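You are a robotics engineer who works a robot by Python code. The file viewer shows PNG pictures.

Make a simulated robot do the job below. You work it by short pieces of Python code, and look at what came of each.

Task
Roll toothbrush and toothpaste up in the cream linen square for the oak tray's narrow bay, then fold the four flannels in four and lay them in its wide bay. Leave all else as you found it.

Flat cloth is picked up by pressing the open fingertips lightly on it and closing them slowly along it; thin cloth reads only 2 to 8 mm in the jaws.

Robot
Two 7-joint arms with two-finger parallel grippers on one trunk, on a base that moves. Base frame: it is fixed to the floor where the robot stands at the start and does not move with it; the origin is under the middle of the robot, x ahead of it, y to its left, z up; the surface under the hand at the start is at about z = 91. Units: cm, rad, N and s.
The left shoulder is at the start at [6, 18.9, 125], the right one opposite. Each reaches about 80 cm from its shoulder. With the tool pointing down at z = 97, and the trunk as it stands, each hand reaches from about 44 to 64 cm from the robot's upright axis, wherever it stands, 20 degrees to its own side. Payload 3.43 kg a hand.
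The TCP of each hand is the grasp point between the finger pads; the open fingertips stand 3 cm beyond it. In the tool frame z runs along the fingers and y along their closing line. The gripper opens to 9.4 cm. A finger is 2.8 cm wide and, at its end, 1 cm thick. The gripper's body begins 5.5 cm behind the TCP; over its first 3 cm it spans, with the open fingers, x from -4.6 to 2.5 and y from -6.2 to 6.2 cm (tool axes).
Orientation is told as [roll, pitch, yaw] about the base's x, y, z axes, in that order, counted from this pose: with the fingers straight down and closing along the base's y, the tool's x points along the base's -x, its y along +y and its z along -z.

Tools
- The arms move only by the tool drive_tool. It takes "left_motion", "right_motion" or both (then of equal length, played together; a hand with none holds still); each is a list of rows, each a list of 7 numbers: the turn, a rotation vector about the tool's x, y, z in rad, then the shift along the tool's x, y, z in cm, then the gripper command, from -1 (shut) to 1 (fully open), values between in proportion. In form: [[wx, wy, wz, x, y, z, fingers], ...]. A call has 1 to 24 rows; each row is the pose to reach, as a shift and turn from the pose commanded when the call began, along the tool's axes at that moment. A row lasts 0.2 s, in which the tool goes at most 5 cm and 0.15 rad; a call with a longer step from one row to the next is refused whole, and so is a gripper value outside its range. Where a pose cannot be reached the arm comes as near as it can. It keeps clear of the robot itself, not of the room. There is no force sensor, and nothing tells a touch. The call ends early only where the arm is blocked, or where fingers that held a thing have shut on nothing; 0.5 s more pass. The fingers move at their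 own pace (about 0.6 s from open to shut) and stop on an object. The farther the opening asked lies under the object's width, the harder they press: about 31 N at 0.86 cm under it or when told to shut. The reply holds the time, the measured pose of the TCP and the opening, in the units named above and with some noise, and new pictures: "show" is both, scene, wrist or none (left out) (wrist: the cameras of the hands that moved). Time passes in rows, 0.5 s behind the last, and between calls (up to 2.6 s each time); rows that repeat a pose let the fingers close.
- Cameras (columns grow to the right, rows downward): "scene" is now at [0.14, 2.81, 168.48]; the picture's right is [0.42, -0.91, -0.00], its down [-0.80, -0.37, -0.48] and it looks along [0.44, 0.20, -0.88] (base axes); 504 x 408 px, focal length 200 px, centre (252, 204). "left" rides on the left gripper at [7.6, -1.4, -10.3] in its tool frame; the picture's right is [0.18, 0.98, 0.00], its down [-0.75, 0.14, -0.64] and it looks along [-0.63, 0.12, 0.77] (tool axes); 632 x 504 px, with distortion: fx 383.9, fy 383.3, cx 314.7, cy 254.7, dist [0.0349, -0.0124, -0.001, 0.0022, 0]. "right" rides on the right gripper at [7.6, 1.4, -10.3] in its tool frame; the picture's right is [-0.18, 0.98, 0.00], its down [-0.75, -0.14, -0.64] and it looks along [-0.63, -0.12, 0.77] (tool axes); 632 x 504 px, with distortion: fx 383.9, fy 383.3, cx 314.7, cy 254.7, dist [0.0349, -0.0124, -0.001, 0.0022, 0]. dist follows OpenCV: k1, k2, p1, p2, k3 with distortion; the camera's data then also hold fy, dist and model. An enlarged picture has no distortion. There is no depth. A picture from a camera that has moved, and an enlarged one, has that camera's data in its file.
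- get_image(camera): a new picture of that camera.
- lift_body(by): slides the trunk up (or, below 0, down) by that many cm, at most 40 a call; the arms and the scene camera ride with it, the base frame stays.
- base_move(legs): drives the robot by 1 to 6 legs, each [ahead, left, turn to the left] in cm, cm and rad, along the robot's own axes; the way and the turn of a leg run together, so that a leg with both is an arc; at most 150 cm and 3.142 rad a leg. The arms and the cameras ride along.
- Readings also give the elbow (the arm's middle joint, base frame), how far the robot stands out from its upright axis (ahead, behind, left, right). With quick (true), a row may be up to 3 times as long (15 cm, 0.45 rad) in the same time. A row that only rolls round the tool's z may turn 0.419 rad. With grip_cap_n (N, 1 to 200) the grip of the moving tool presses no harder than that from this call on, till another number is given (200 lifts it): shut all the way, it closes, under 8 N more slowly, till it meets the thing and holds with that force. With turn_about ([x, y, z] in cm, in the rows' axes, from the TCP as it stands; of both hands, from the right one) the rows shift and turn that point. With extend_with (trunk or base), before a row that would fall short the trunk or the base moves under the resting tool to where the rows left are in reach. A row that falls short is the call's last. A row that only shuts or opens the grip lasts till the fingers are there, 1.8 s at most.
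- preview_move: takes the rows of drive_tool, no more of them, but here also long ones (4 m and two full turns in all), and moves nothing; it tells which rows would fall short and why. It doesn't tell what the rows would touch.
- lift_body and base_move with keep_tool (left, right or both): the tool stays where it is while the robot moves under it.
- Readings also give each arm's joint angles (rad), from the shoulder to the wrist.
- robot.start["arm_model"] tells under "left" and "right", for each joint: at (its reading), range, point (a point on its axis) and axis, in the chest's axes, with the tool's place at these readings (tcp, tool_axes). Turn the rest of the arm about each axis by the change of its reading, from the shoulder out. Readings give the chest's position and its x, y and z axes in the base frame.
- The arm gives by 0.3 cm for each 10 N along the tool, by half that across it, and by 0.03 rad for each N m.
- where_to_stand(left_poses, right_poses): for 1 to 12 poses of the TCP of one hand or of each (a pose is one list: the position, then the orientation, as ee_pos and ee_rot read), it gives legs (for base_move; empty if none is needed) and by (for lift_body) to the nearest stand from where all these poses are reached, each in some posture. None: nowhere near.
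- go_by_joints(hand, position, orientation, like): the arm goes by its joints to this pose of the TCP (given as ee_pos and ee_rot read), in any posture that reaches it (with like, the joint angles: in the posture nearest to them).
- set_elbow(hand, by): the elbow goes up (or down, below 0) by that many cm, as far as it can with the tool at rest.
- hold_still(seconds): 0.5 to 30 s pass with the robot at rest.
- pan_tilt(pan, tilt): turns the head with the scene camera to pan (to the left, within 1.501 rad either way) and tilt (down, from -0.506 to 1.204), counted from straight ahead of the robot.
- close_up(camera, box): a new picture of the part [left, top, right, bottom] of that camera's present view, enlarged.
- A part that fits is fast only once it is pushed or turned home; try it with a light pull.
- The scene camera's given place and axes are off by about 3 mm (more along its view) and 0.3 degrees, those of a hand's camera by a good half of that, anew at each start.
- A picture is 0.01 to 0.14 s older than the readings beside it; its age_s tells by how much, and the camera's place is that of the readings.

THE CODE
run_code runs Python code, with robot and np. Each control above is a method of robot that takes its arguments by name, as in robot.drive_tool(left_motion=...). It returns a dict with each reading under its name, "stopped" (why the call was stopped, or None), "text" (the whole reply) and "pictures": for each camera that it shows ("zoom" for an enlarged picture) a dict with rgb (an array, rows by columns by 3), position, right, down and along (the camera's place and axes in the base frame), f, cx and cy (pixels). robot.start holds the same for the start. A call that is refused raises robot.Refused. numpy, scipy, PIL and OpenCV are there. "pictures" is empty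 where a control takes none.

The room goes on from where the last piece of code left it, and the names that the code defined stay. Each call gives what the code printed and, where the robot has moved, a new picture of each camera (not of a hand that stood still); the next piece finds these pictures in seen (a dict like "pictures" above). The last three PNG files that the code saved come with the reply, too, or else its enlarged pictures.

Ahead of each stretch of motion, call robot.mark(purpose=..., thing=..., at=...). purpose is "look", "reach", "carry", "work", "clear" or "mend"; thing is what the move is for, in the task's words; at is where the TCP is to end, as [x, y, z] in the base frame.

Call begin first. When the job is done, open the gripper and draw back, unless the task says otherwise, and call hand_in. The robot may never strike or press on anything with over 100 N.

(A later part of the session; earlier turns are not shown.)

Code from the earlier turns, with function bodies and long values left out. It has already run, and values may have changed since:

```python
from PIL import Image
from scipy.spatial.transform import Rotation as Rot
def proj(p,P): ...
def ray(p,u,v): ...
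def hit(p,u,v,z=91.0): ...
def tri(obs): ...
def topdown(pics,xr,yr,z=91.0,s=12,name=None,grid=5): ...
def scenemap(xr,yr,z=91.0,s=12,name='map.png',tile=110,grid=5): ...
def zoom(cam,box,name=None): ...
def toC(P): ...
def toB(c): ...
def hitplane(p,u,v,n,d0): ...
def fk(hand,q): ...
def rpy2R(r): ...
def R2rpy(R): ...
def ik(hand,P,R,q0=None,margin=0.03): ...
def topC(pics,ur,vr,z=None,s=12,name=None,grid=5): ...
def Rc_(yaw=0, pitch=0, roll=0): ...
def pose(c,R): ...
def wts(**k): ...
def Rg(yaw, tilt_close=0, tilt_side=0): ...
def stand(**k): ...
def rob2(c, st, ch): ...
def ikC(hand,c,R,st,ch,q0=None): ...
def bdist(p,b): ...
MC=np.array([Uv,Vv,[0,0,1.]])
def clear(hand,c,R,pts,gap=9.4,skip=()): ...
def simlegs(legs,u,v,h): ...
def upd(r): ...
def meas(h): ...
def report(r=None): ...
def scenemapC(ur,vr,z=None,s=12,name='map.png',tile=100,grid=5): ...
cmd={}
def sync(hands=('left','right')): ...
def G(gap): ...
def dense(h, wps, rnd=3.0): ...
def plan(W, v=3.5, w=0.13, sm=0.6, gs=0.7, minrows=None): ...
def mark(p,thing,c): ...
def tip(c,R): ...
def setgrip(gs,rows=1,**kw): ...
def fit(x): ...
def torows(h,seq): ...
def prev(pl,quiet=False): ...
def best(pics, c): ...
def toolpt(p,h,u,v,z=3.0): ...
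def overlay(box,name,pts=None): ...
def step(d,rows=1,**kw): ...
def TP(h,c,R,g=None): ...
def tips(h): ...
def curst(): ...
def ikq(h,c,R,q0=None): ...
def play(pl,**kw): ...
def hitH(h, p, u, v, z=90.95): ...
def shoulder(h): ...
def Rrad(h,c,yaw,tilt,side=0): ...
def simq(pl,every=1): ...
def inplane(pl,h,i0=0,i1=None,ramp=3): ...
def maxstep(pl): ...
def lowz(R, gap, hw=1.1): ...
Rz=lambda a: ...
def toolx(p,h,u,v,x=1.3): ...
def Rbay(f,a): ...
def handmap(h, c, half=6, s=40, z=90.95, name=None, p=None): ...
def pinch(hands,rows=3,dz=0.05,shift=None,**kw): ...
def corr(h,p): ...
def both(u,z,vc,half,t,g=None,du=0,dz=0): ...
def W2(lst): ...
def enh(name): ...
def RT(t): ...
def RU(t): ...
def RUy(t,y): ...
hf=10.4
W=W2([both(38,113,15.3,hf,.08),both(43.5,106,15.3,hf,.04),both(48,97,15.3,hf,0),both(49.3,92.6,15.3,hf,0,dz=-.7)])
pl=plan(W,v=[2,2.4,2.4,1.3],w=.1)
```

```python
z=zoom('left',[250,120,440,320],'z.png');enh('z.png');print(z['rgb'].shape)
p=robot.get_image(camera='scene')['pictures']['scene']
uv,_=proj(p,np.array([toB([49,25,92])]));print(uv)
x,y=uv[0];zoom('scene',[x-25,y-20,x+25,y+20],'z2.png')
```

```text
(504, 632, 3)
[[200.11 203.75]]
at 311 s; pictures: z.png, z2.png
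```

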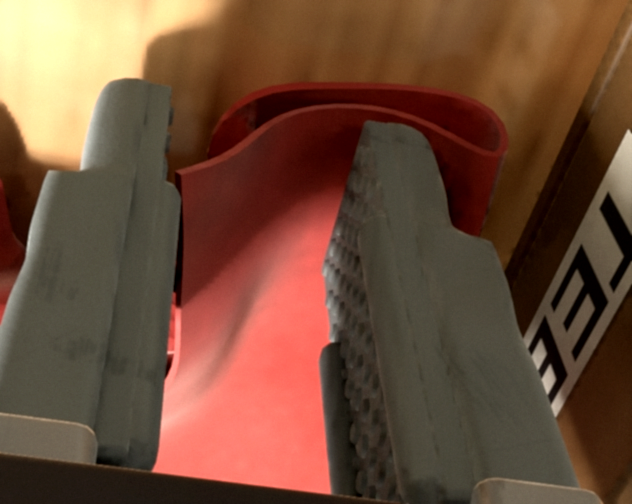

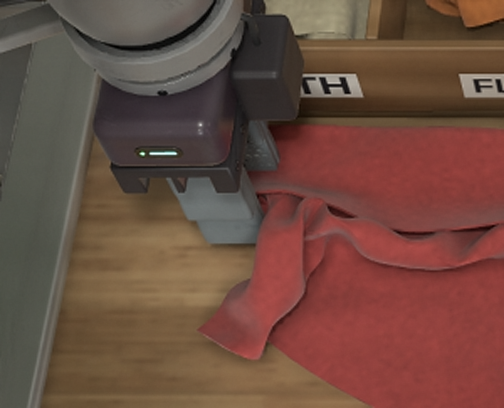

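```python
def rayC(h,p,x,y):
    a=hitH(h,p,x,y,90.95);b=hitH(h,p,x,y,96)
    return a,(b-a)/5.05
for nm,(x,y) in dict(A=(178,172),e1=(178,300),e2=(175,370),e3=(160,440),top=(340,105),fold=(503,152),under=(300,84),und2=(210,155),tipN=(168,86),tipF=(365,123),step=(165,183)).items():
    a,d=rayC('left',z,x,y)
    print(nm,[np.round(a+d*(zz-90.95),2) for zz in(91.2,92,93,94)])
```

```text
A [array([48.2 , 25.18, 91.2 ]), array([48.18, 25.65, 92.  ]), array([48.14, 26.24, 93.  ]), array([48.1 , 26.83, 94.  ])]
e1 [array([48.58, 22.56, 91.2 ]), array([48.53, 23.18, 92.  ]), array([48.47, 23.96, 93.  ]), array([48.4 , 24.74, 94.  ])]
e2 [array([48.77, 20.86, 91.2 ]), array([48.71, 21.58, 92.  ]), array([48.63, 22.48, 93.  ]), array([48.55, 23.38, 94.  ])]
e3 [array([48.74, 18.89, 91.2 ]), array([48.68, 19.73, 92.  ]), array([48.6 , 20.77, 93.  ]), array([48.53, 21.81, 94.  ])]
top [array([50.51, 26.82, 91.2 ]), array([50.35, 27.2 , 92.  ]), array([50.15, 27.67, 93.  ]), array([49.95, 28.14, 94.  ])]
fold [array([53.3, 26.5, 91.2]), array([52.97, 26.9 , 92.  ]), array([52.57, 27.39, 93.  ]), array([52.17, 27.89, 94.  ])]
under [array([49.82, 27.05, 91.2 ]), array([49.7 , 27.41, 92.  ]), array([49.55, 27.87, 93.  ]), array([49.39, 28.32, 94.  ])]
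und2 [array([48.67, 25.59, 91.2 ]), array([48.61, 26.03, 92.  ]), array([48.54, 26.6 , 93.  ]), array([48.47, 27.16, 94.  ])]
tipN [array([47.84, 26.65, 91.2 ]), array([47.83, 27.03, 92.  ]), array([47.82, 27.52, 93.  ]), array([47.81, 28.  , 94.  ])]
tipF [array([50.97, 26.6 , 91.2 ]), array([50.79, 26.99, 92.  ]), array([50.55, 27.47, 93.  ]), array([50.32, 27.96, 94.  ])]
step [array([48.02, 24.94, 91.2 ]), array([48.  , 25.42, 92.  ]), array([47.98, 26.03, 93.  ]), array([47.96, 26.64, 94.  ])]
at 311 s; pictures: none, as the robot has not moved
```

```python
mark('mend','red flannel',[48.0,26.2,95.1])
r=pinch(['left'],rows=3,dz=0.2,shift={'left':[-1.25,0.45,0]},grip_cap_n=40)
z=zoom('left',[250,120,440,320],'z.png');enh('z.png')
zoom('scene',[175,184,225,224],'z2.png')
print(tips('left'))
```

```text
left 4 rows; err [ 0.07  0.02 -0.02] rot 0.003 gap 0.32 J5,6,7 [-0.009, 0.382, -1.716]
[48.12 26.17 92.08]
at 312 s; pictures: scene, left, z.png, z2.png
```

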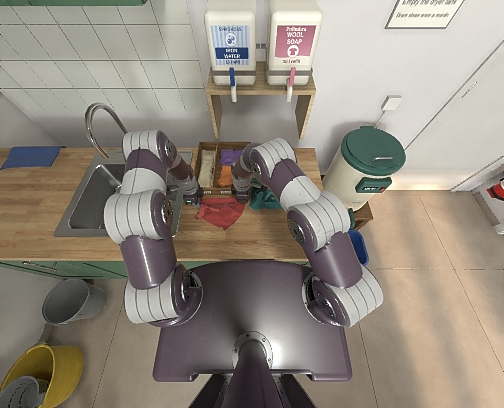

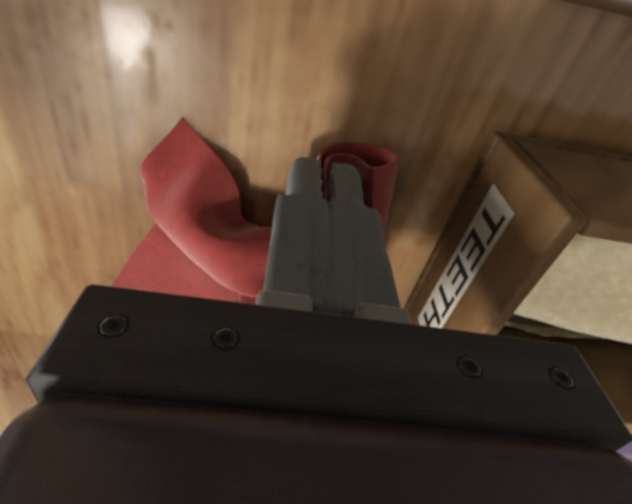

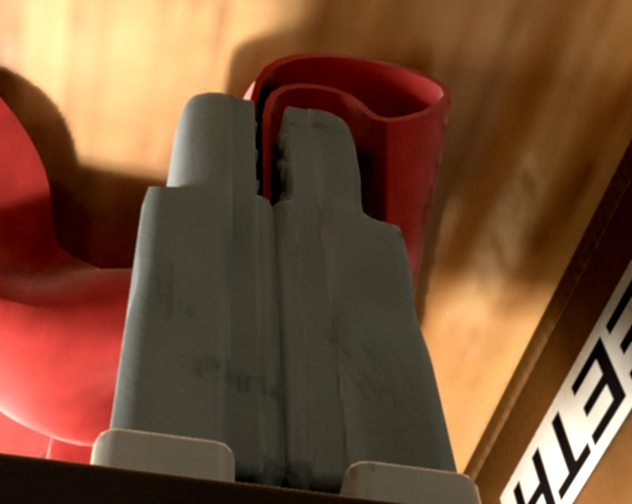

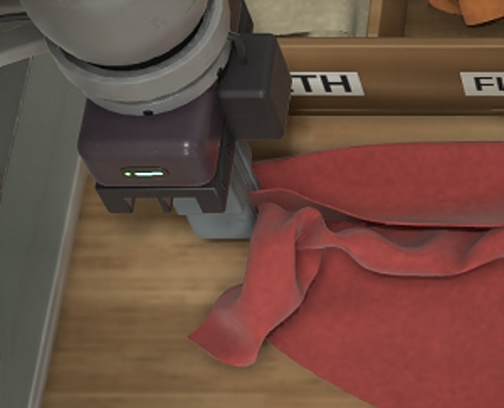

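```python
hf=10.6
mark('work','red flannel',[36.5,25,120])
pl=plan(W2([both(47.5,99,15.4,hf,.0),both(42,111,15,hf,.06),both(36.5,117.3,14.5,hf,.1)]),v=3.2)
if prev(pl,True):
    r=play(pl)
    zoom('scene',[185,185,285,266],'z2.png')
print(tips('left'),tips('right'))
```

```text
left 11 rows; err [-0.04  0.04 -0.03] rot 0.002 gap 0.32 J5,6,7 [0.0, 0.635, -1.754]
right 11 rows; err [-0.17 -0.13  0.07] rot 0.006 gap 0.19 J5,6,7 [-0.002, 0.689, -0.909]
[ 36.46  25.14 117.28] [ 36.33   3.76 117.37]
at 315 s; pictures: scene, right, left, z2.png
```

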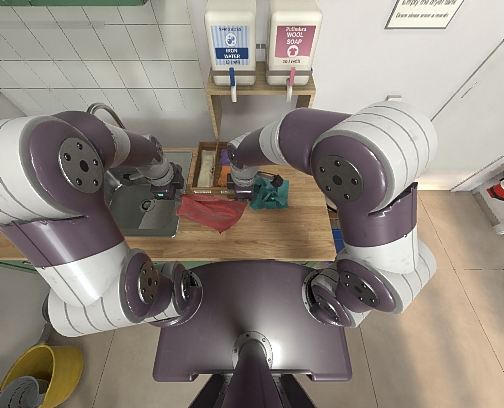

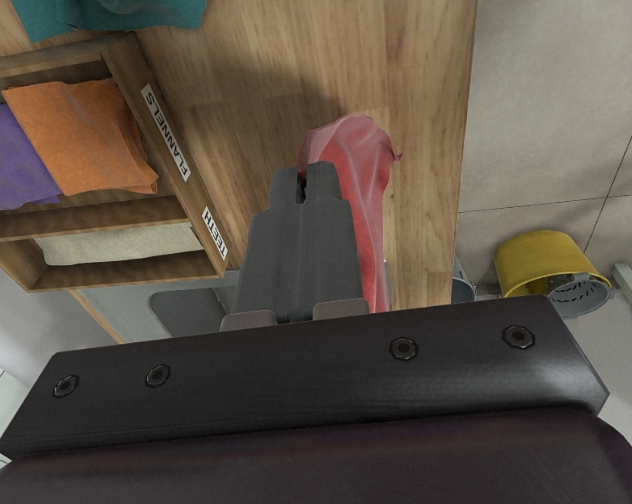

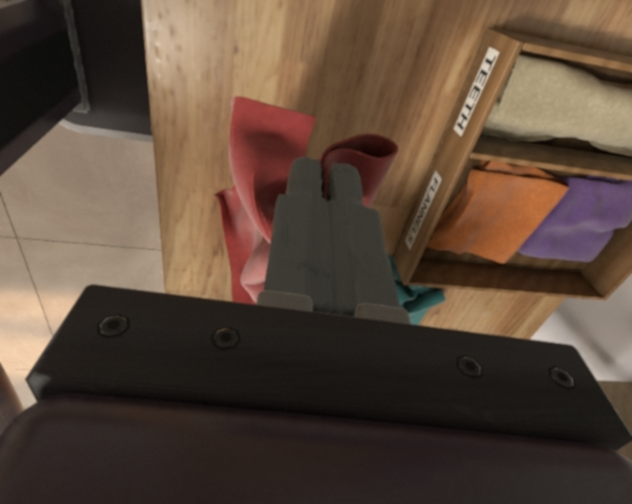

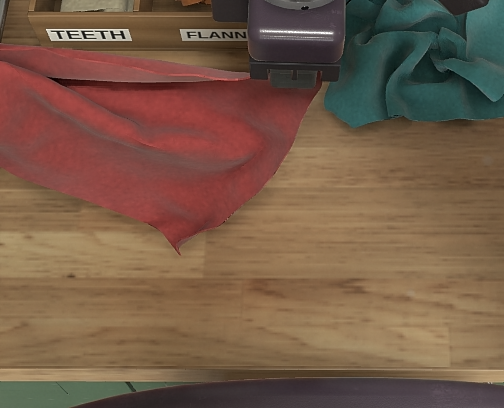

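```python
zoom('scene',[160,180,220,228],'z2.png')
z=zoom('left',[200,70,440,310],'z.png');enh('z.png')
z=zoom('right',[260,90,440,310],'z3.png');enh('z3.png')
```

```text
at 316 s; pictures: z2.png, z.png, z3.png
```

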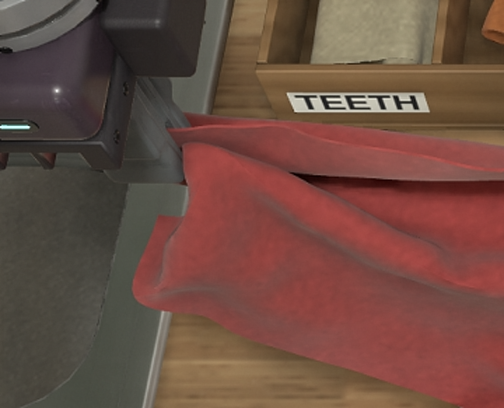

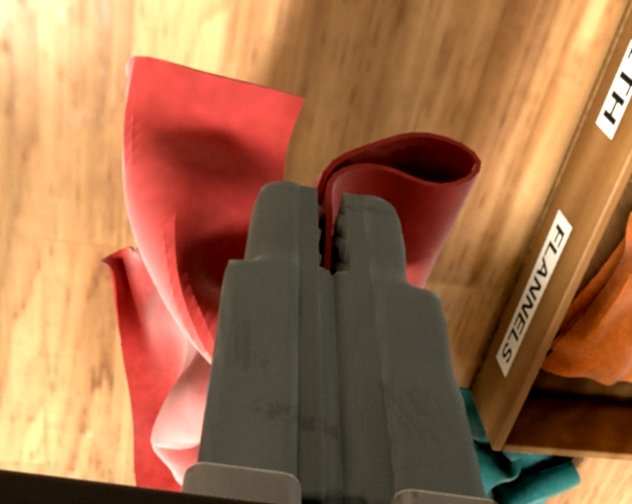

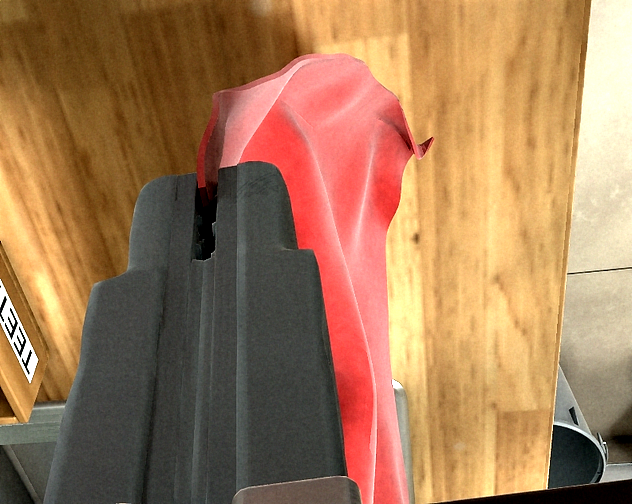

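```python
zs=zoom('scene',[160,180,220,228]);zl=corr('left',zoom('left',[200,70,440,310]));zr=corr('right',zoom('right',[260,90,440,310]))
zs2=zoom('scene',[185,185,285,266])
X,e=tri([(zl,103,260),(zr,433,140),(zs2,180,254)]);print('D',toC(X),e)
X,e=tri([(zl,303,97),(zs,159,216)]);print('C',toC(X),e)
X,e=tri([(zl,130,62),(zs,135,295)]);print('Cf',toC(X),e)
```

```text
D [31.27 13.22 98.75] [array([-0.5, -3. ]), array([ 8.8, -7.2]), array([-1.2, -5.4])]
C [ 36.57  26.16 112.3 ] [array([1. , 0.8]), array([-0.4,  0.5])]
Cf [ 32.79  26.4  112.52] [array([2.9, 2.7]), array([-1.4,  1.4])]
at 316 s; pictures: 642_zoom.png, 643_zoom.png, 644_zoom.png
```

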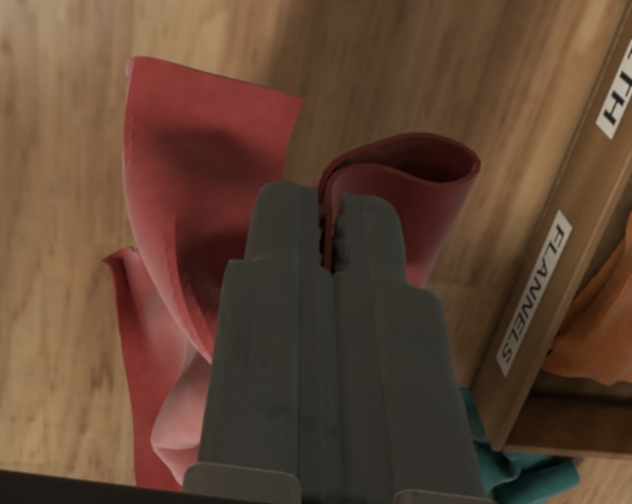

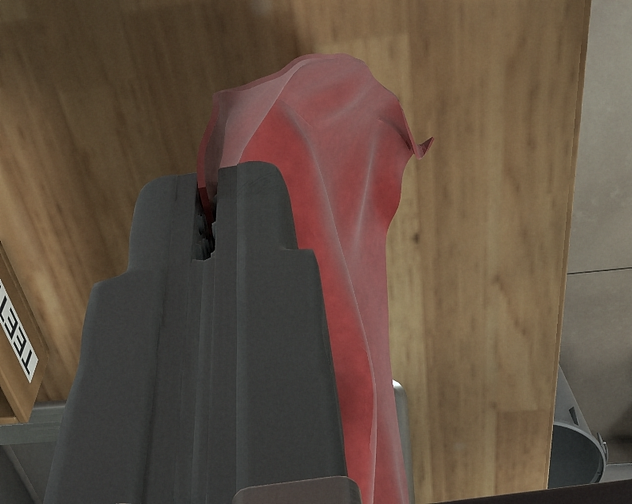

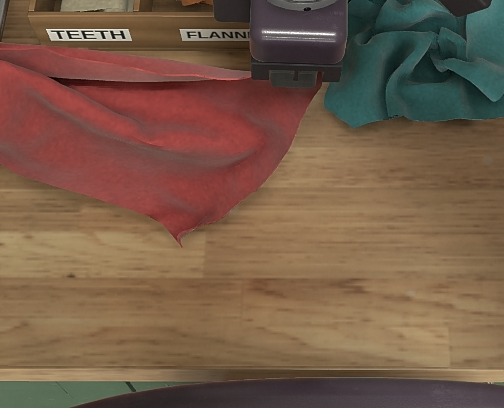

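```python
mark('mend','red flannel',[36.5,27,121])
pl={'left':[(cmd['left'][0],cmd['left'][1],G(2.8))]+[(cmd['left'][0]+MC.T@np.array([0,1.0,0.8])*k,cmd['left'][1],G(2.8)) for k in(1,2,3)]}
r=play(pl)
zoom('scene',[165,175,265,256],'z2.png')
Image.fromarray(robot.get_image(camera='right')['pictures']['right']['rgb']).save('r.png')
```

```text
left 4 rows; err [ 0.01  0.04 -0.07] rot 0.004 gap 2.82 J5,6,7 [0.017, 0.731, -1.869]
at 318 s; pictures: scene, left, z2.png, r.png
```

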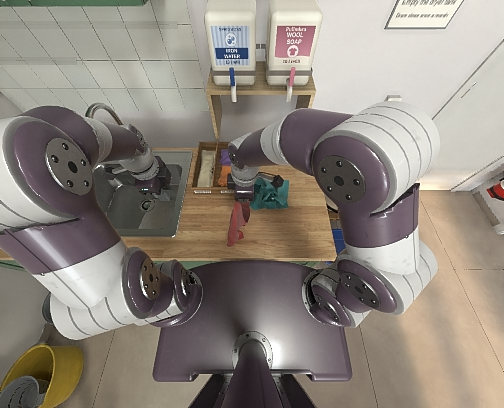

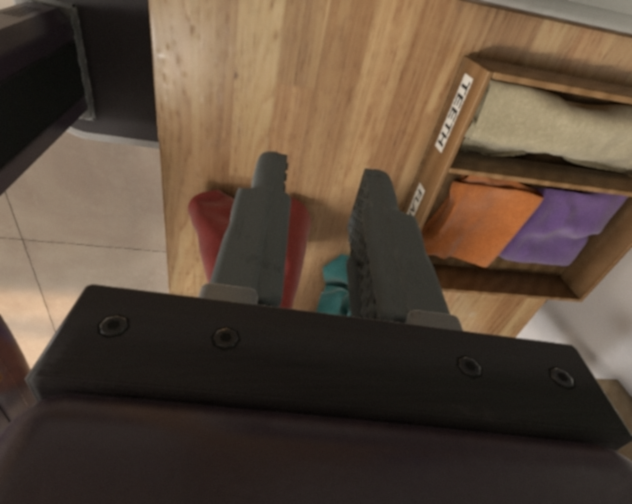

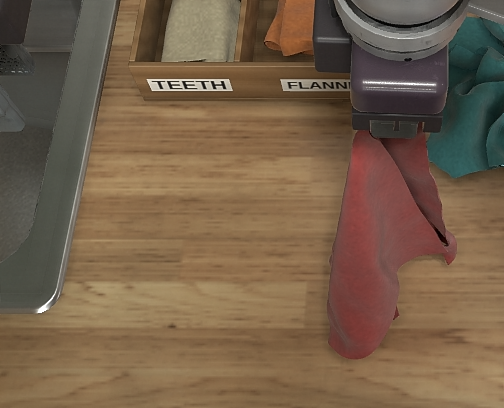

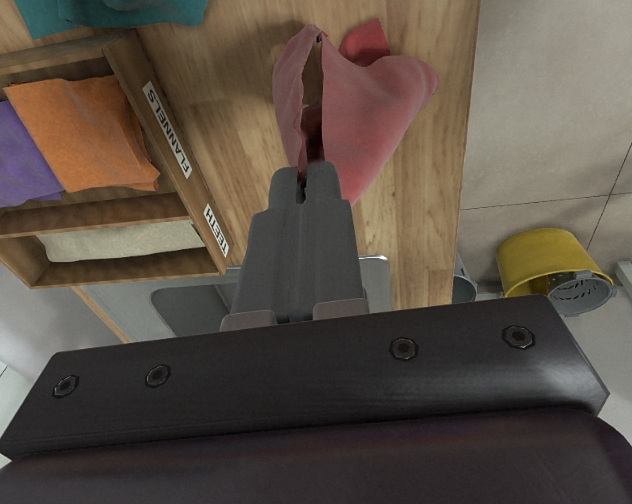

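```python
zs=zoom('scene',[212,195,274,250],'z2.png');enh('z2.png')
zr=zoom('right',[250,0,460,200],'z3.png');enh('z3.png')
zl=zoom('left',[170,150,370,320],'z.png');enh('z.png')
```

```text
at 321 s; pictures: z2.png, z3.png, z.png
```

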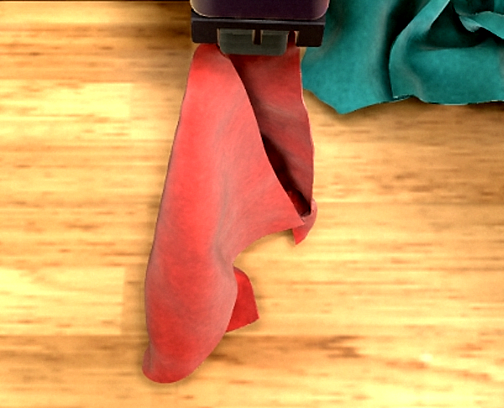

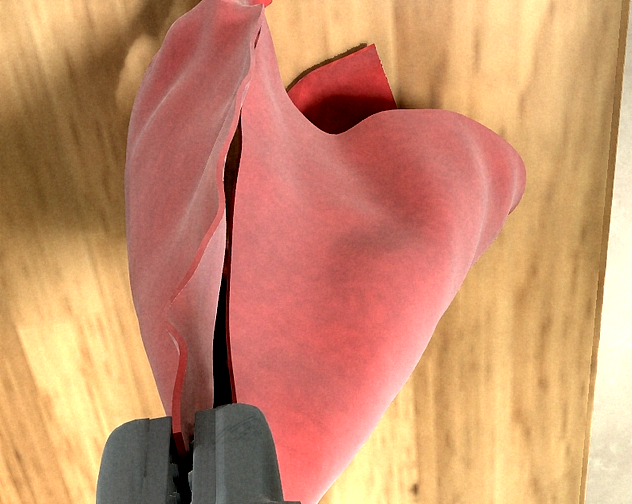

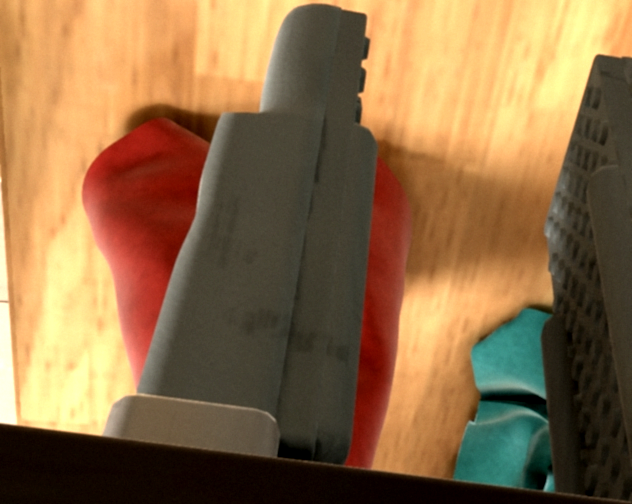

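```python
zs=zoom('scene',[238,215,262,235],'z2.png');enh('z2.png')
zr=zoom('right',[285,10,355,66],'z3.png');enh('z3.png')
Image.fromarray(robot.get_image(camera='right')['pictures']['right']['rgb']).resize((1264,1008),Image.BICUBIC).save('r.png')
```

```text
at 321 s; pictures: z2.png, z3.png, r.png
```

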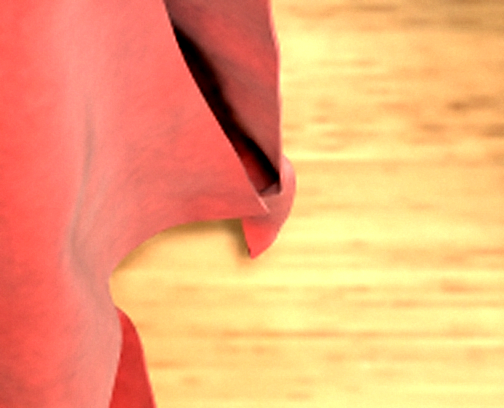

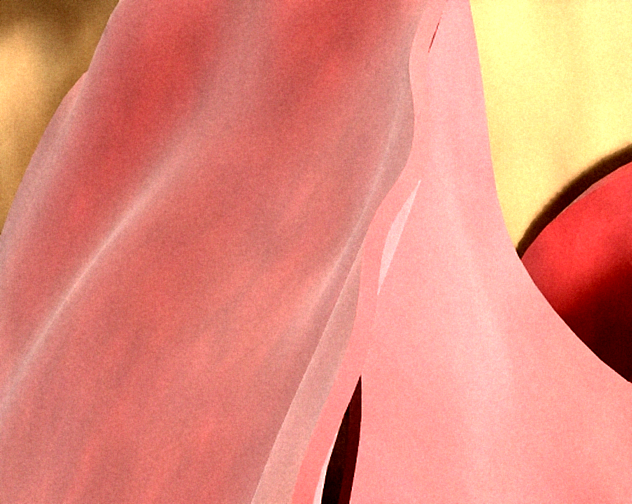

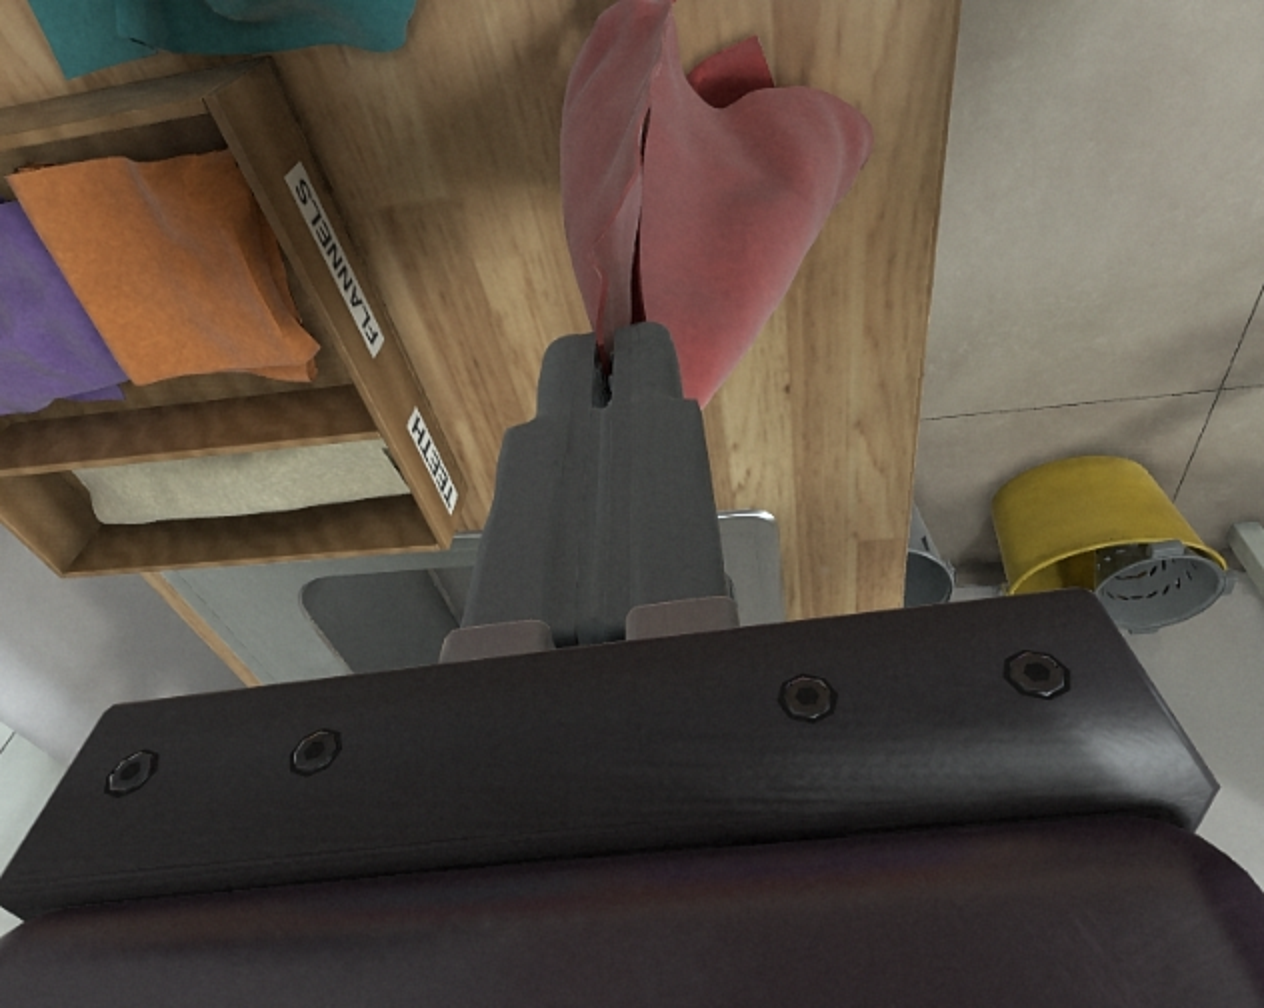

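```python
zs=zoom('scene',[212,195,274,250],'z2.png');enh('z2.png')
zr=zoom('right',[250,0,460,200],'z3.png');enh('z3.png')
print(robot.start['arm_model']['right'])
```

```text
{'at': [-0.35605, 0.13788, 0.3002, 2.13087, -0.00192, 0.57805, 0.35936], 'range': [[-2.25147, 2.25147], [-0.31416, 2.70526], [-0.45379, 1.65806], [0.03491, 2.56563], [-2.86234, 2.86234], [-2.00713, 0.95993], [-3.00197, 3.00197]], 'point': [[5.86, -18.94, -9.96], [5.85, -18.94, 0.04], [7.87, -18.19, 15.77], [17.11, -14.75, 28.69], [24.24, -12.1, 23.3], [33.6, -8.62, 7.85], [33.58, -8.63, 0.85]], 'axis': [[0.0012, 0.0005, -1.0], [-0.3486, 0.9373, 0.0], [-0.3486, 0.9373, 0.0], [-0.3486, 0.9373, 0.0], [0.5088, 0.1893, -0.8398], [-0.3501, 0.9367, -0.001], [-0.0035, -0.0024, -1.0]], 'slides': [False, False, False, False, False, False, False], 'tcp': [33.53, -8.66, -12.65], 'tool_axes': [[-1.0, 0.0017, 0.0035], [0.0017, 1.0, -0.0024], [-0.0035, -0.0024, -1.0]]}
at 321 s; pictures: z2.png, z3.png
```

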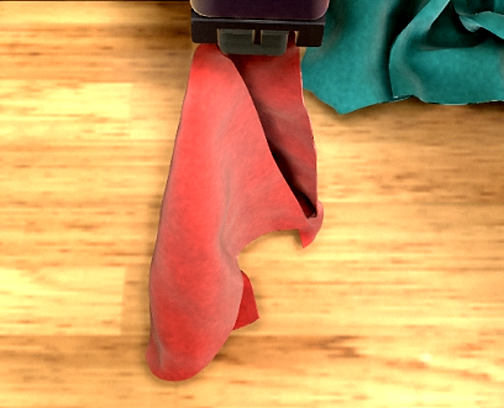

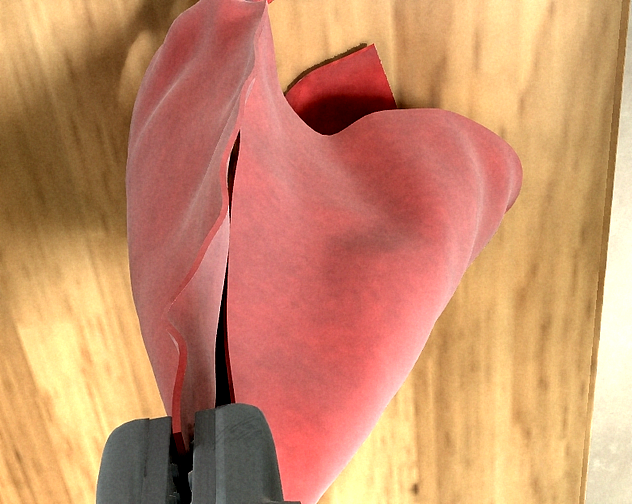

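```python
pl=plan({'right':[TP('right',[37,-6,124],Rc_(np.pi/2,0.1,-0.85))]},v=3.0,w=0.11)
prev(pl)
try: print(np.round(simq('right',pl['right']),2))
except Exception as e: print(e)
```

```text
10 rows: right hand would fall short: row 4, 5, 6, 7, 8, 9, 10 (row 4: joint 6 at its end (1 is at the shoulder); short by 0.4 cm and 0.035 rad; another posture of the arm reaches the last pose; with extend_with the robot looks for a place from which the rows are in reach)
'r_joint angles'
at 321 s; pictures: scene
```

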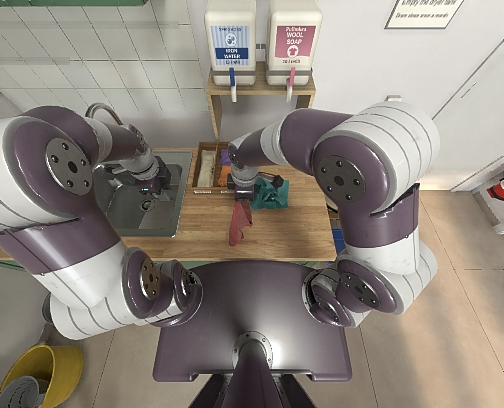

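```python
wp=[TP('right',[37.5,4,115.5],Rrad('right',[37.5,4],np.pi*0.8,0.3)),TP('right',[41,5,115],Rrad('right',[41,5],np.pi+0.15,0.8))]
pl=plan({'right':wp},v=3.0,w=0.12);pl=inplane(pl,'right')
prev(pl);simq(pl,2);print(maxstep(pl))
```

```text
17 rows: every row is in reach
right 0 [ 36.29   3.7  120.18] 0.0 [-0.66  0.13  0.34  1.89  0.    0.67 -0.97]
right 2 [ 36.42   3.64 119.71] 0.0 [-0.66  0.1   0.37  1.92  0.    0.59 -1.2 ]
right 4 [ 36.55   3.58 119.24] 0.0 [-0.65  0.08  0.39  1.95  0.    0.51 -1.44]
right 6 [ 36.68   3.52 118.76] 0.0 [-0.65  0.06  0.41  1.99  0.    0.42 -1.67]
right 8 [ 36.91   3.49 118.31] 0.0 [-0.64  0.04  0.44  2.02  0.    0.32 -1.9 ]
right 10 [ 37.53   3.56 117.98] 0.0 [-0.64 -0.01  0.5   2.07 -0.    0.13 -2.11]
right 12 [ 38.16   3.64 117.65] 0.0 [-0.63 -0.04  0.56  2.12  0.   -0.08 -2.33]
right 14 [ 38.79   3.71 117.32] 0.0 [-0.62 -0.05  0.63  2.16  0.   -0.3  -2.54]
right 16 [ 39.24   3.77 117.09] 0.0 [-0.61 -0.05  0.68  2.16  0.   -0.45 -2.68]
[np.float64(0.3591639831415519), 0.12230330288998116]
at 321 s; pictures: scene
```

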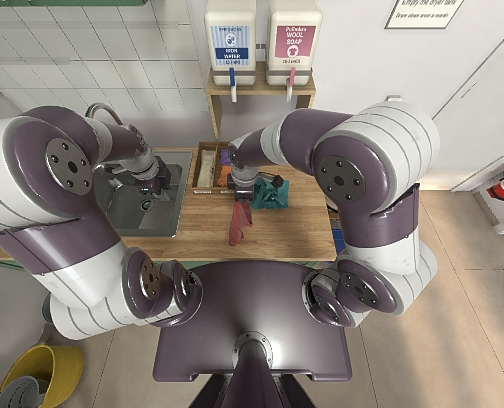

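```python
mark('mend','red flannel',[39.3,3.8,117])
r=play(pl)
zs=zoom('scene',[200,180,290,253],'z2.png');enh('z2.png')
```

```text
right 17 rows; err [-0.14 -0.14  0.06] rot 0.004 gap 0.19 J5,6,7 [0.0, -0.452, -2.681]
at 325 s; pictures: scene, right, z2.png
```

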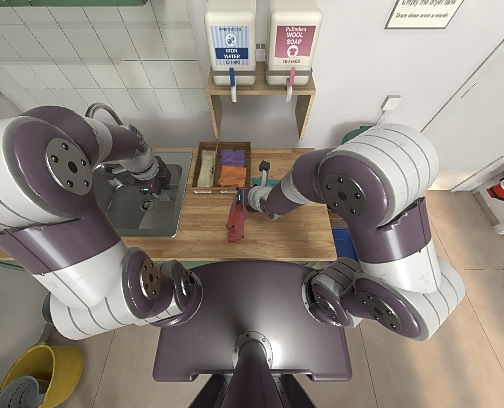

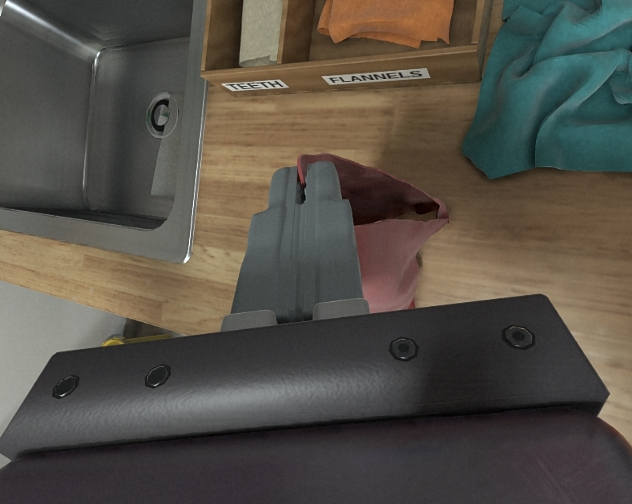

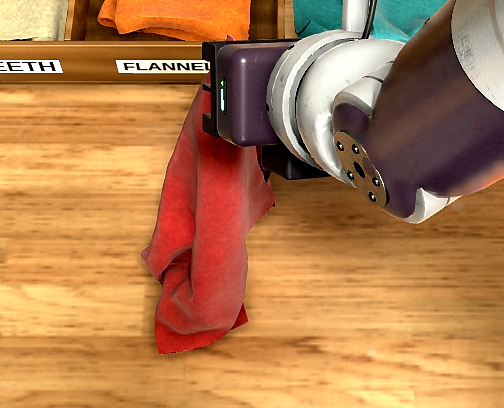

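```python
zs=zoom('scene',[218,214,258,246],'z2.png');enh('z2.png')
zr=zoom('right',[385,180,465,244],'z3.png');enh('z3.png')
zr2=zoom('right',[290,140,500,310],'z.png');enh('z.png')
```

```text
at 325 s; pictures: z2.png, z3.png, z.png
```

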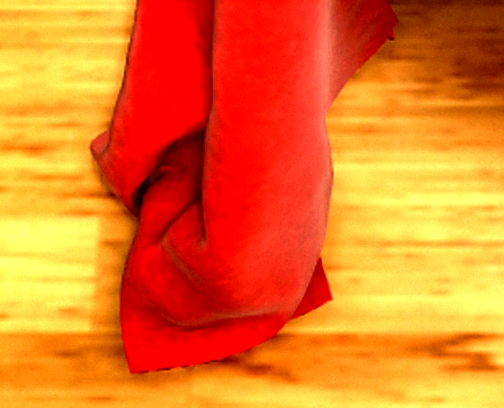

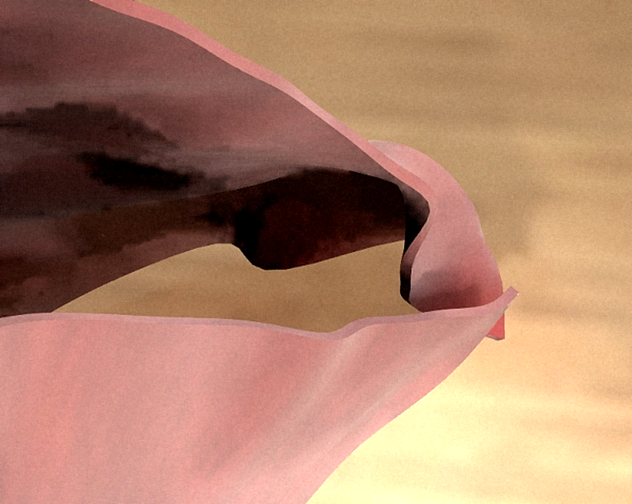

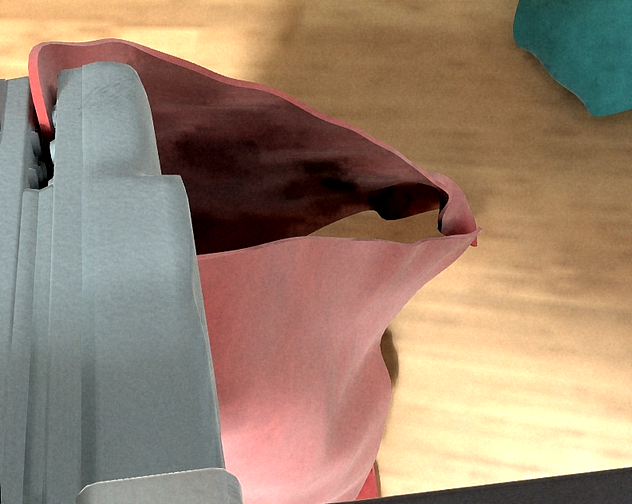

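```python
pl=plan({'right':[TP('right',[41,5,126],Rrad('right',[41,5],np.pi+0.15,0.8))]},v=3.5,w=0.12);pl=inplane(pl,'right')
mark('mend','red flannel',[39.3,3.8,128])
if prev(pl,True):
    r=play(pl)
    zs=zoom('scene',[190,160,290,241],'z2.png');enh('z2.png')
```

```text
right 5 rows; err [-0.12 -0.14  0.03] rot 0.005 gap 0.19 J5,6,7 [0.005, -0.054, -2.686]
at 327 s; pictures: scene, right, z2.png
```

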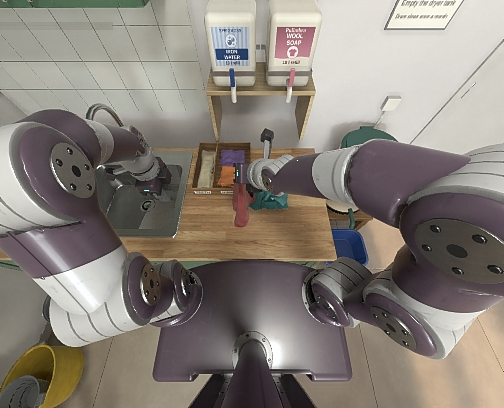

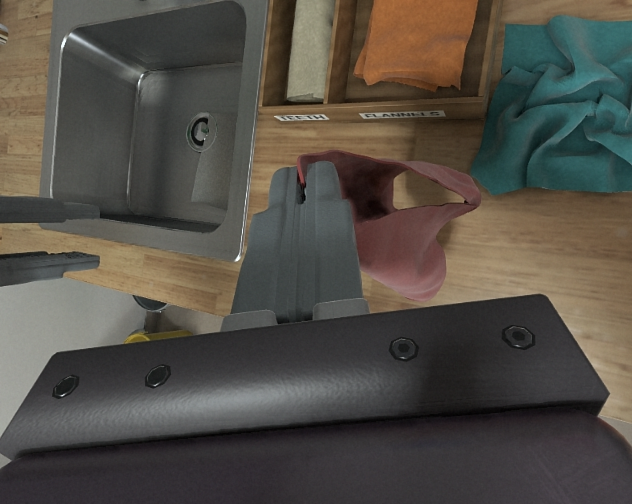

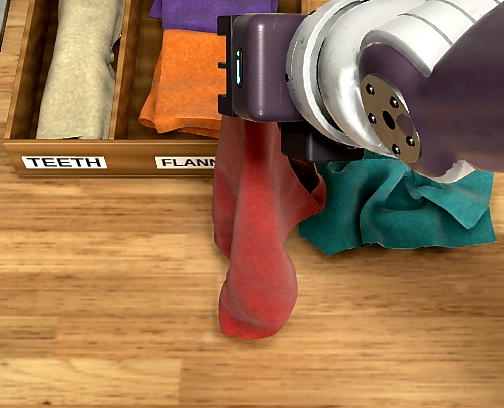

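```python
p=robot.get_image(camera='right')['pictures']['right'];Image.fromarray(p['rgb']).save('r.png')
zr=zoom('right',[400,140,510,228],'z3.png');enh('z3.png')
zs=zoom('scene',[226,180,272,232],'z2.png');enh('z2.png')
```

```text
at 330 s; pictures: r.png, z3.png, z2.png
```

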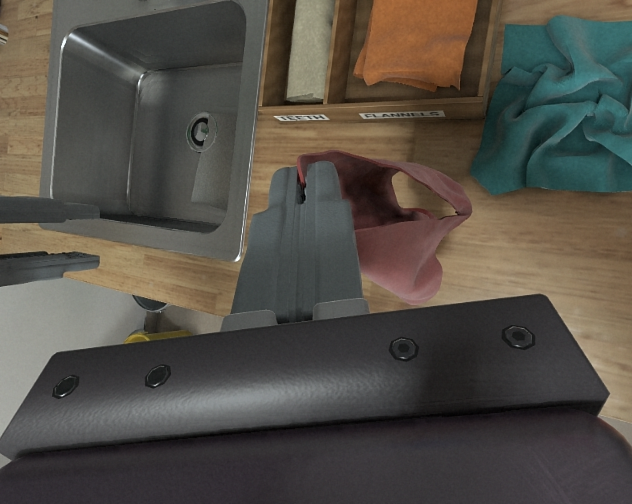

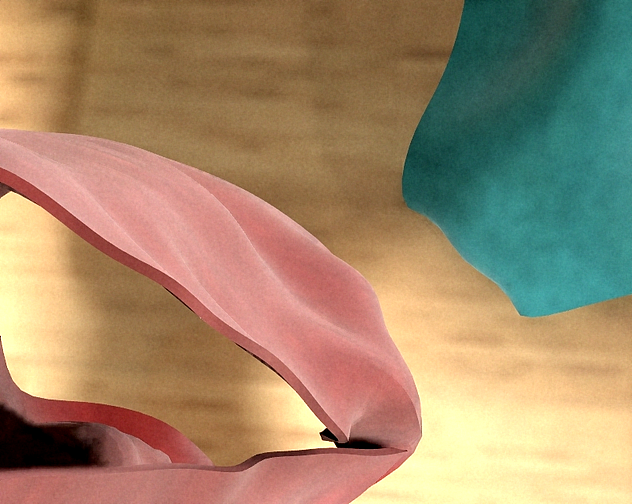

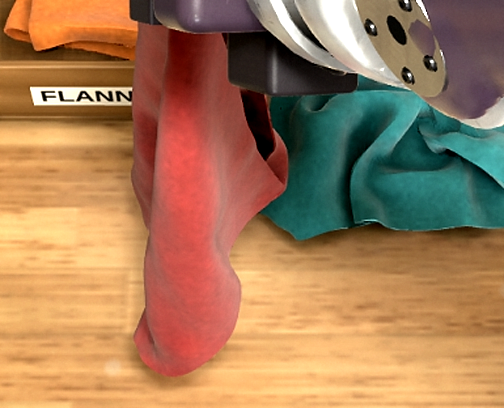

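```python
wp=[TP('right',[37,8,125.5],Rrad('right',[37,8],np.pi*0.62,0.4)),TP('right',[34,12,124.5],Rrad('right',[34,12],np.pi/4,0.15))]
pl=plan({'right':wp},v=3.0,w=0.13);pl=inplane(pl,'right')
mark('mend','red flannel',[34,12,127.5])
simq(pl,3)
if prev(pl,True):
    r=play(pl)
    zs=zoom('scene',[175,170,275,251],'z2.png');enh('z2.png')
```

```text
right 0 [ 39.12   3.89 128.1 ] 0.0 [-0.62 -0.21  0.39  2.21  0.02 -0.02 -2.64]
right 3 [ 38.3    4.8  128.14] 0.0 [-0.65 -0.18  0.35  2.15 -0.    0.15 -2.25]
right 6 [ 37.48   5.72 128.19] 0.0 [-0.68 -0.13  0.3   2.08 -0.    0.33 -1.85]
right 9 [ 36.65   6.64 128.23] 0.0 [-0.71 -0.07  0.27  2.01  0.    0.48 -1.46]
right 12 [ 35.85   7.74 128.17] 0.0 [-0.75 -0.02  0.25  1.95  0.    0.6  -1.07]
right 15 [ 35.08   9.14 127.92] 0.0 [-0.79  0.05  0.22  1.88  0.    0.71 -0.66]
right 18 [ 34.31  10.55 127.67] 0.0 [-0.83  0.12  0.2   1.8   0.    0.82 -0.25]
right 21 [ 33.71  11.66 127.47] 0.0 [-0.86  0.17  0.19  1.75  0.    0.89  0.07]
right 22 rows; err [-0.12 -0.05  0.01] rot 0.004 gap 0.19 J5,6,7 [-0.003, 0.864, 0.075]
at 335 s; pictures: scene, right, z2.png
```

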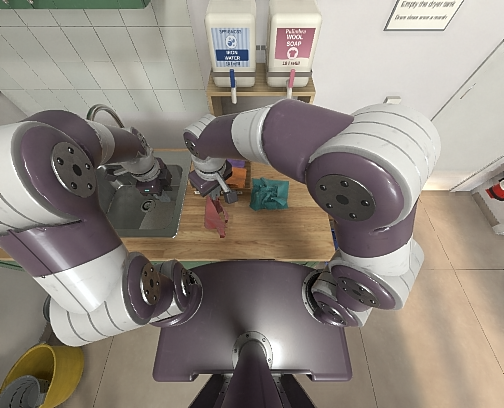

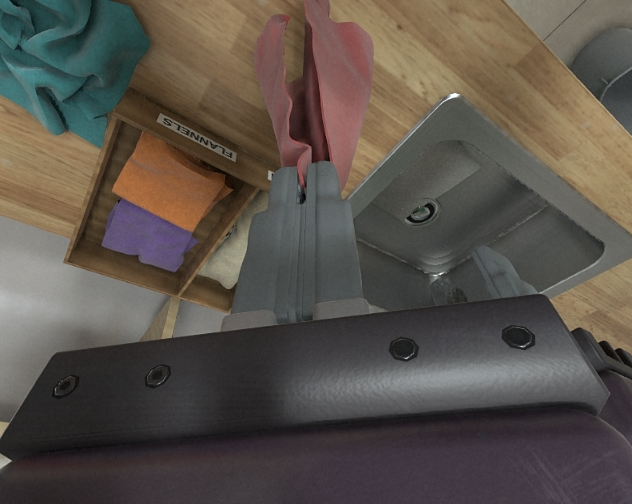

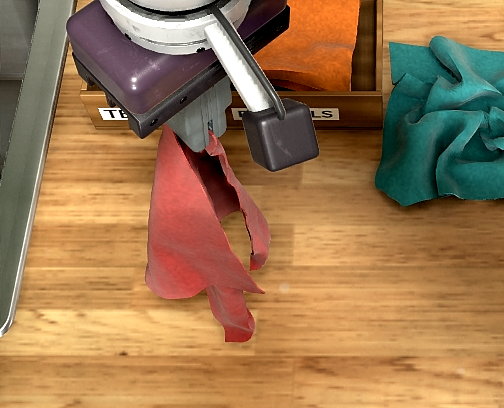

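```python
zs=zoom('scene',[190,190,250,238],'z2.png');enh('z2.png')
zr=zoom('right',[200,0,430,185],'z3.png');enh('z3.png')
pL=robot.get_image(camera='left')['pictures']['left'];Image.fromarray(pL['rgb']).save('l.png')
```

```text
at 338 s; pictures: z2.png, z3.png, l.png
```

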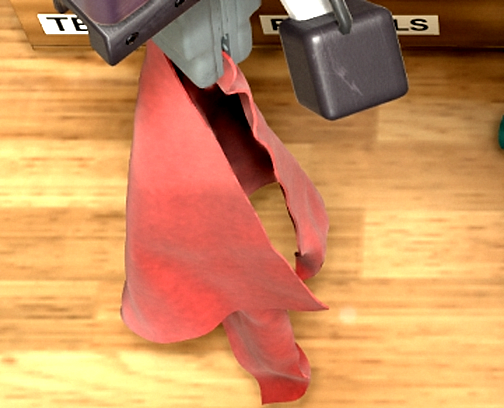

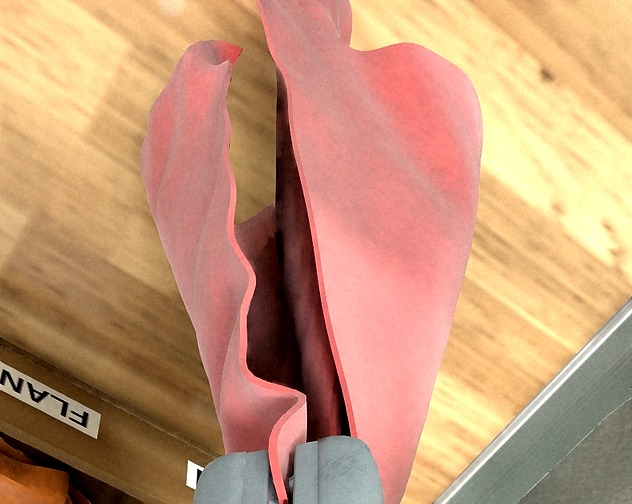

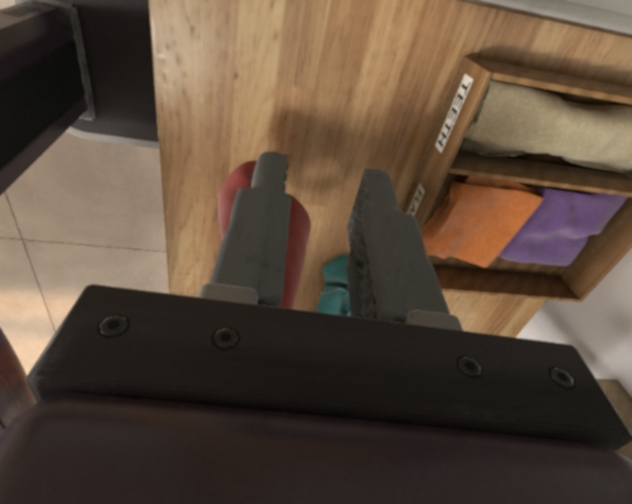

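```python
zrc=corr('right',zr)
X,e=tri([(zs,297,254),(zrc,241,50)]);print('D',toC(X),e)
X,e=tri([(zs,135,330),(zrc,470,85)]);print('lobe',toC(X),e)
X,e=tri([(zs,222,320),(zrc,353,48)]);print('notch',toC(X),e)
T=tips('right');print(T)
for zz in(106,105,104,103,102,101):
    a=toC(hit(zs,329,308,zz));print('A',a,np.linalg.norm(a-T), proj(zrc,toB(a))[0])
for zz in(95,93,91):
    a=toC(hit(zs,262,404,zz));print('C',a,np.linalg.norm(a-T), proj(zrc,toB(a))[0])
```

```text
D [ 34.13  10.82 106.47] [array([-2.4, -0.1]), array([-3.3, -2.8])]
lobe [ 32.58  18.36 101.2 ] [array([6.6, 3.3]), array([ 5.5, 10.6])]
notch [34.13 15.05 99.03] [array([1.8, 0.6]), array([1.9, 2.5])]
[ 33.89  11.95 124.51]
A [ 31.77   9.23 106.  ] 18.832586366367813 [232.95 -95.39]
A [ 32.2    9.36 105.  ] 19.758357074981316 [228.68 -84.44]
A [ 32.64   9.48 104.  ] 20.700825677527742 [224.72 -74.3 ]
A [ 33.07   9.6  103.  ] 21.657812390301245 [221.04 -64.86]
A [ 33.5    9.73 102.  ] 22.627475239379805 [217.61 -56.07]
A [ 33.93   9.85 101.  ] 23.60825233381696 [214.4  -47.85]
C [31.45 13.57 95.  ] 29.659808730818273 [359.69 -99.67]
C [32.18 13.89 93.  ] 31.62056734849469 [350.71 -85.96]
C [32.92 14.21 91.  ] 33.60516343064315 [342.63 -73.65]
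at 338 s; pictures: none, as the robot has not moved
```

```python
def RR(u,v,yaw,t): return Rrad('right',[u,v],yaw,t)
wp=[TP('right',[33.5,13,123.5],RR(33.5,13,0.1,0.17)),TP('right',[35,10,118.5],RR(35,10,0.05,0.15)),TP('right',[37.5,4.5,112],RR(37.5,4.5,0.05,0.12)),
    TP('right',[40,-2,105.5],RR(40,-2,0.1,0.08)),TP('right',[42,-8.5,100],RR(42,-8.5,0.2,0.05)),TP('right',[42.5,-11,98],RR(42.5,-11,0.25,0.05))]
pl=plan({'right':wp},v=2.6,w=0.11)
mark('mend','red flannel',[42.5,-11,101])
if prev(pl,True):
    r=play(pl)
    _=scenemapC((22,56),(-18,28),s=20,name='map.png',grid=2)
```

```text
right 22 rows; err [-0.09 -0.03 -0.09] rot 0.003 gap 0.19 J5,6,7 [0.012, 0.178, -0.063]
at 343 s; pictures: scene, right, map.png
```

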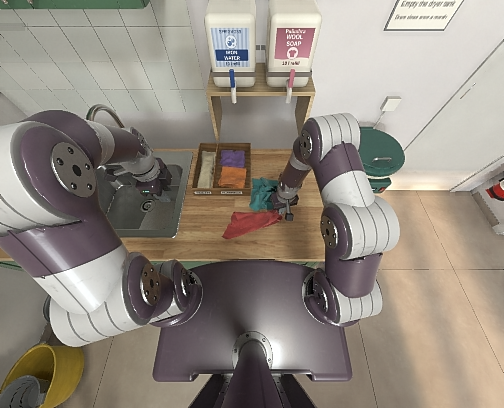

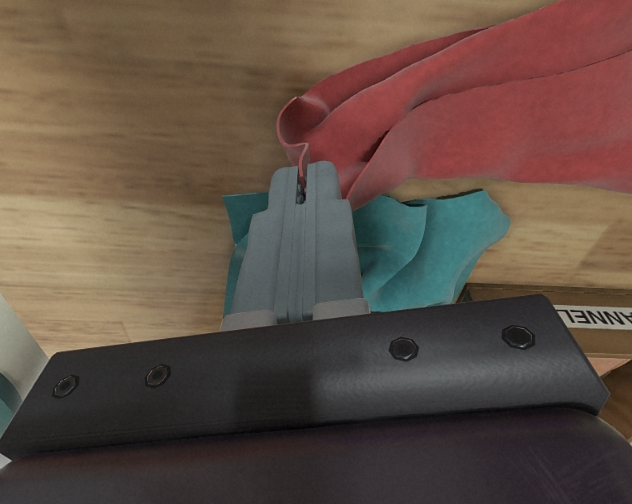

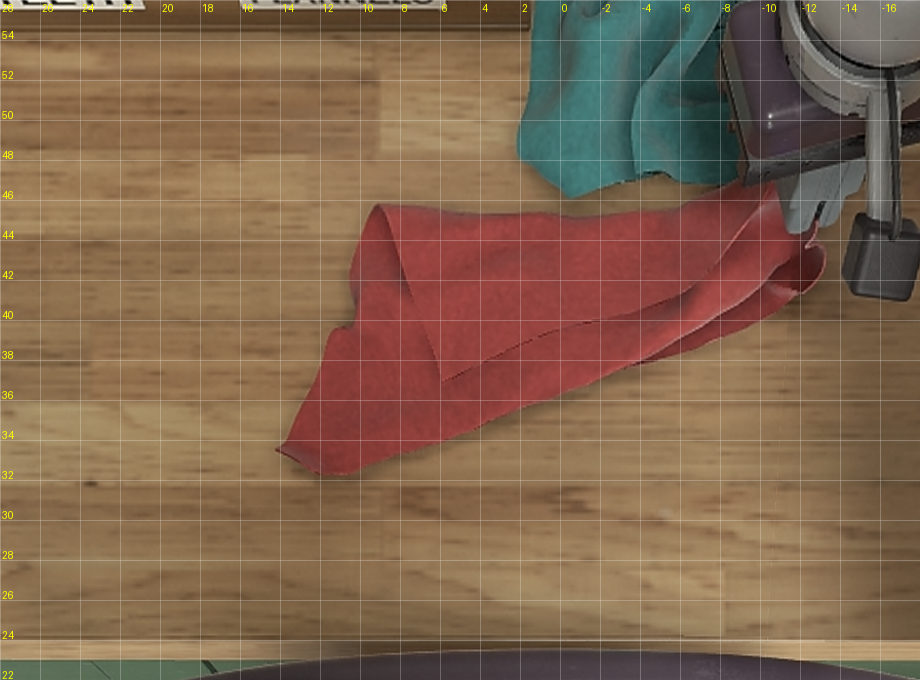

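```python
yawA=-np.pi/2+0.395
nA=np.array([np.cos(0.395),np.sin(0.395)]);E=np.array([37.65,4.4]);c=E+0.8*nA
def Rpin(yaw,t):
    # tilt about the tool's x so that t>0 lowers the finger on the far (+y) side
    R=Rc_(yaw);return R@Rot.from_rotvec([t,0,0]).as_matrix()
Rt=Rpin(yawA,0.1);print('y',MC@Rt[:,1],'z',MC@Rt[:,2])
pl=plan({'left':[TP('left',[37.5,15,106],Rc_(-1.35,0.03),G(2.8)),TP('left',[c[0],c[1],94.5],Rt,G(2.8))]},v=4)
mark('reach','red flannel',[c[0],c[1],97.5])
if prev(pl,True):
    r=play(pl)
    z=zoom('left',[200,70,440,310],'z.png');enh('z.png')
    handmap('left',(38,7),half=7,s=50,z=91.5,name='hm.png')
```

```text
y [ 0.92  0.38 -0.1 ] z [-0.09 -0.04 -1.  ]
left 10 rows; err [-0.02 -0.09  0.  ] rot 0.001 gap 2.82 J5,6,7 [0.211, 0.347, -0.974]
at 345 s; pictures: scene, left, z.png, hm.png
```

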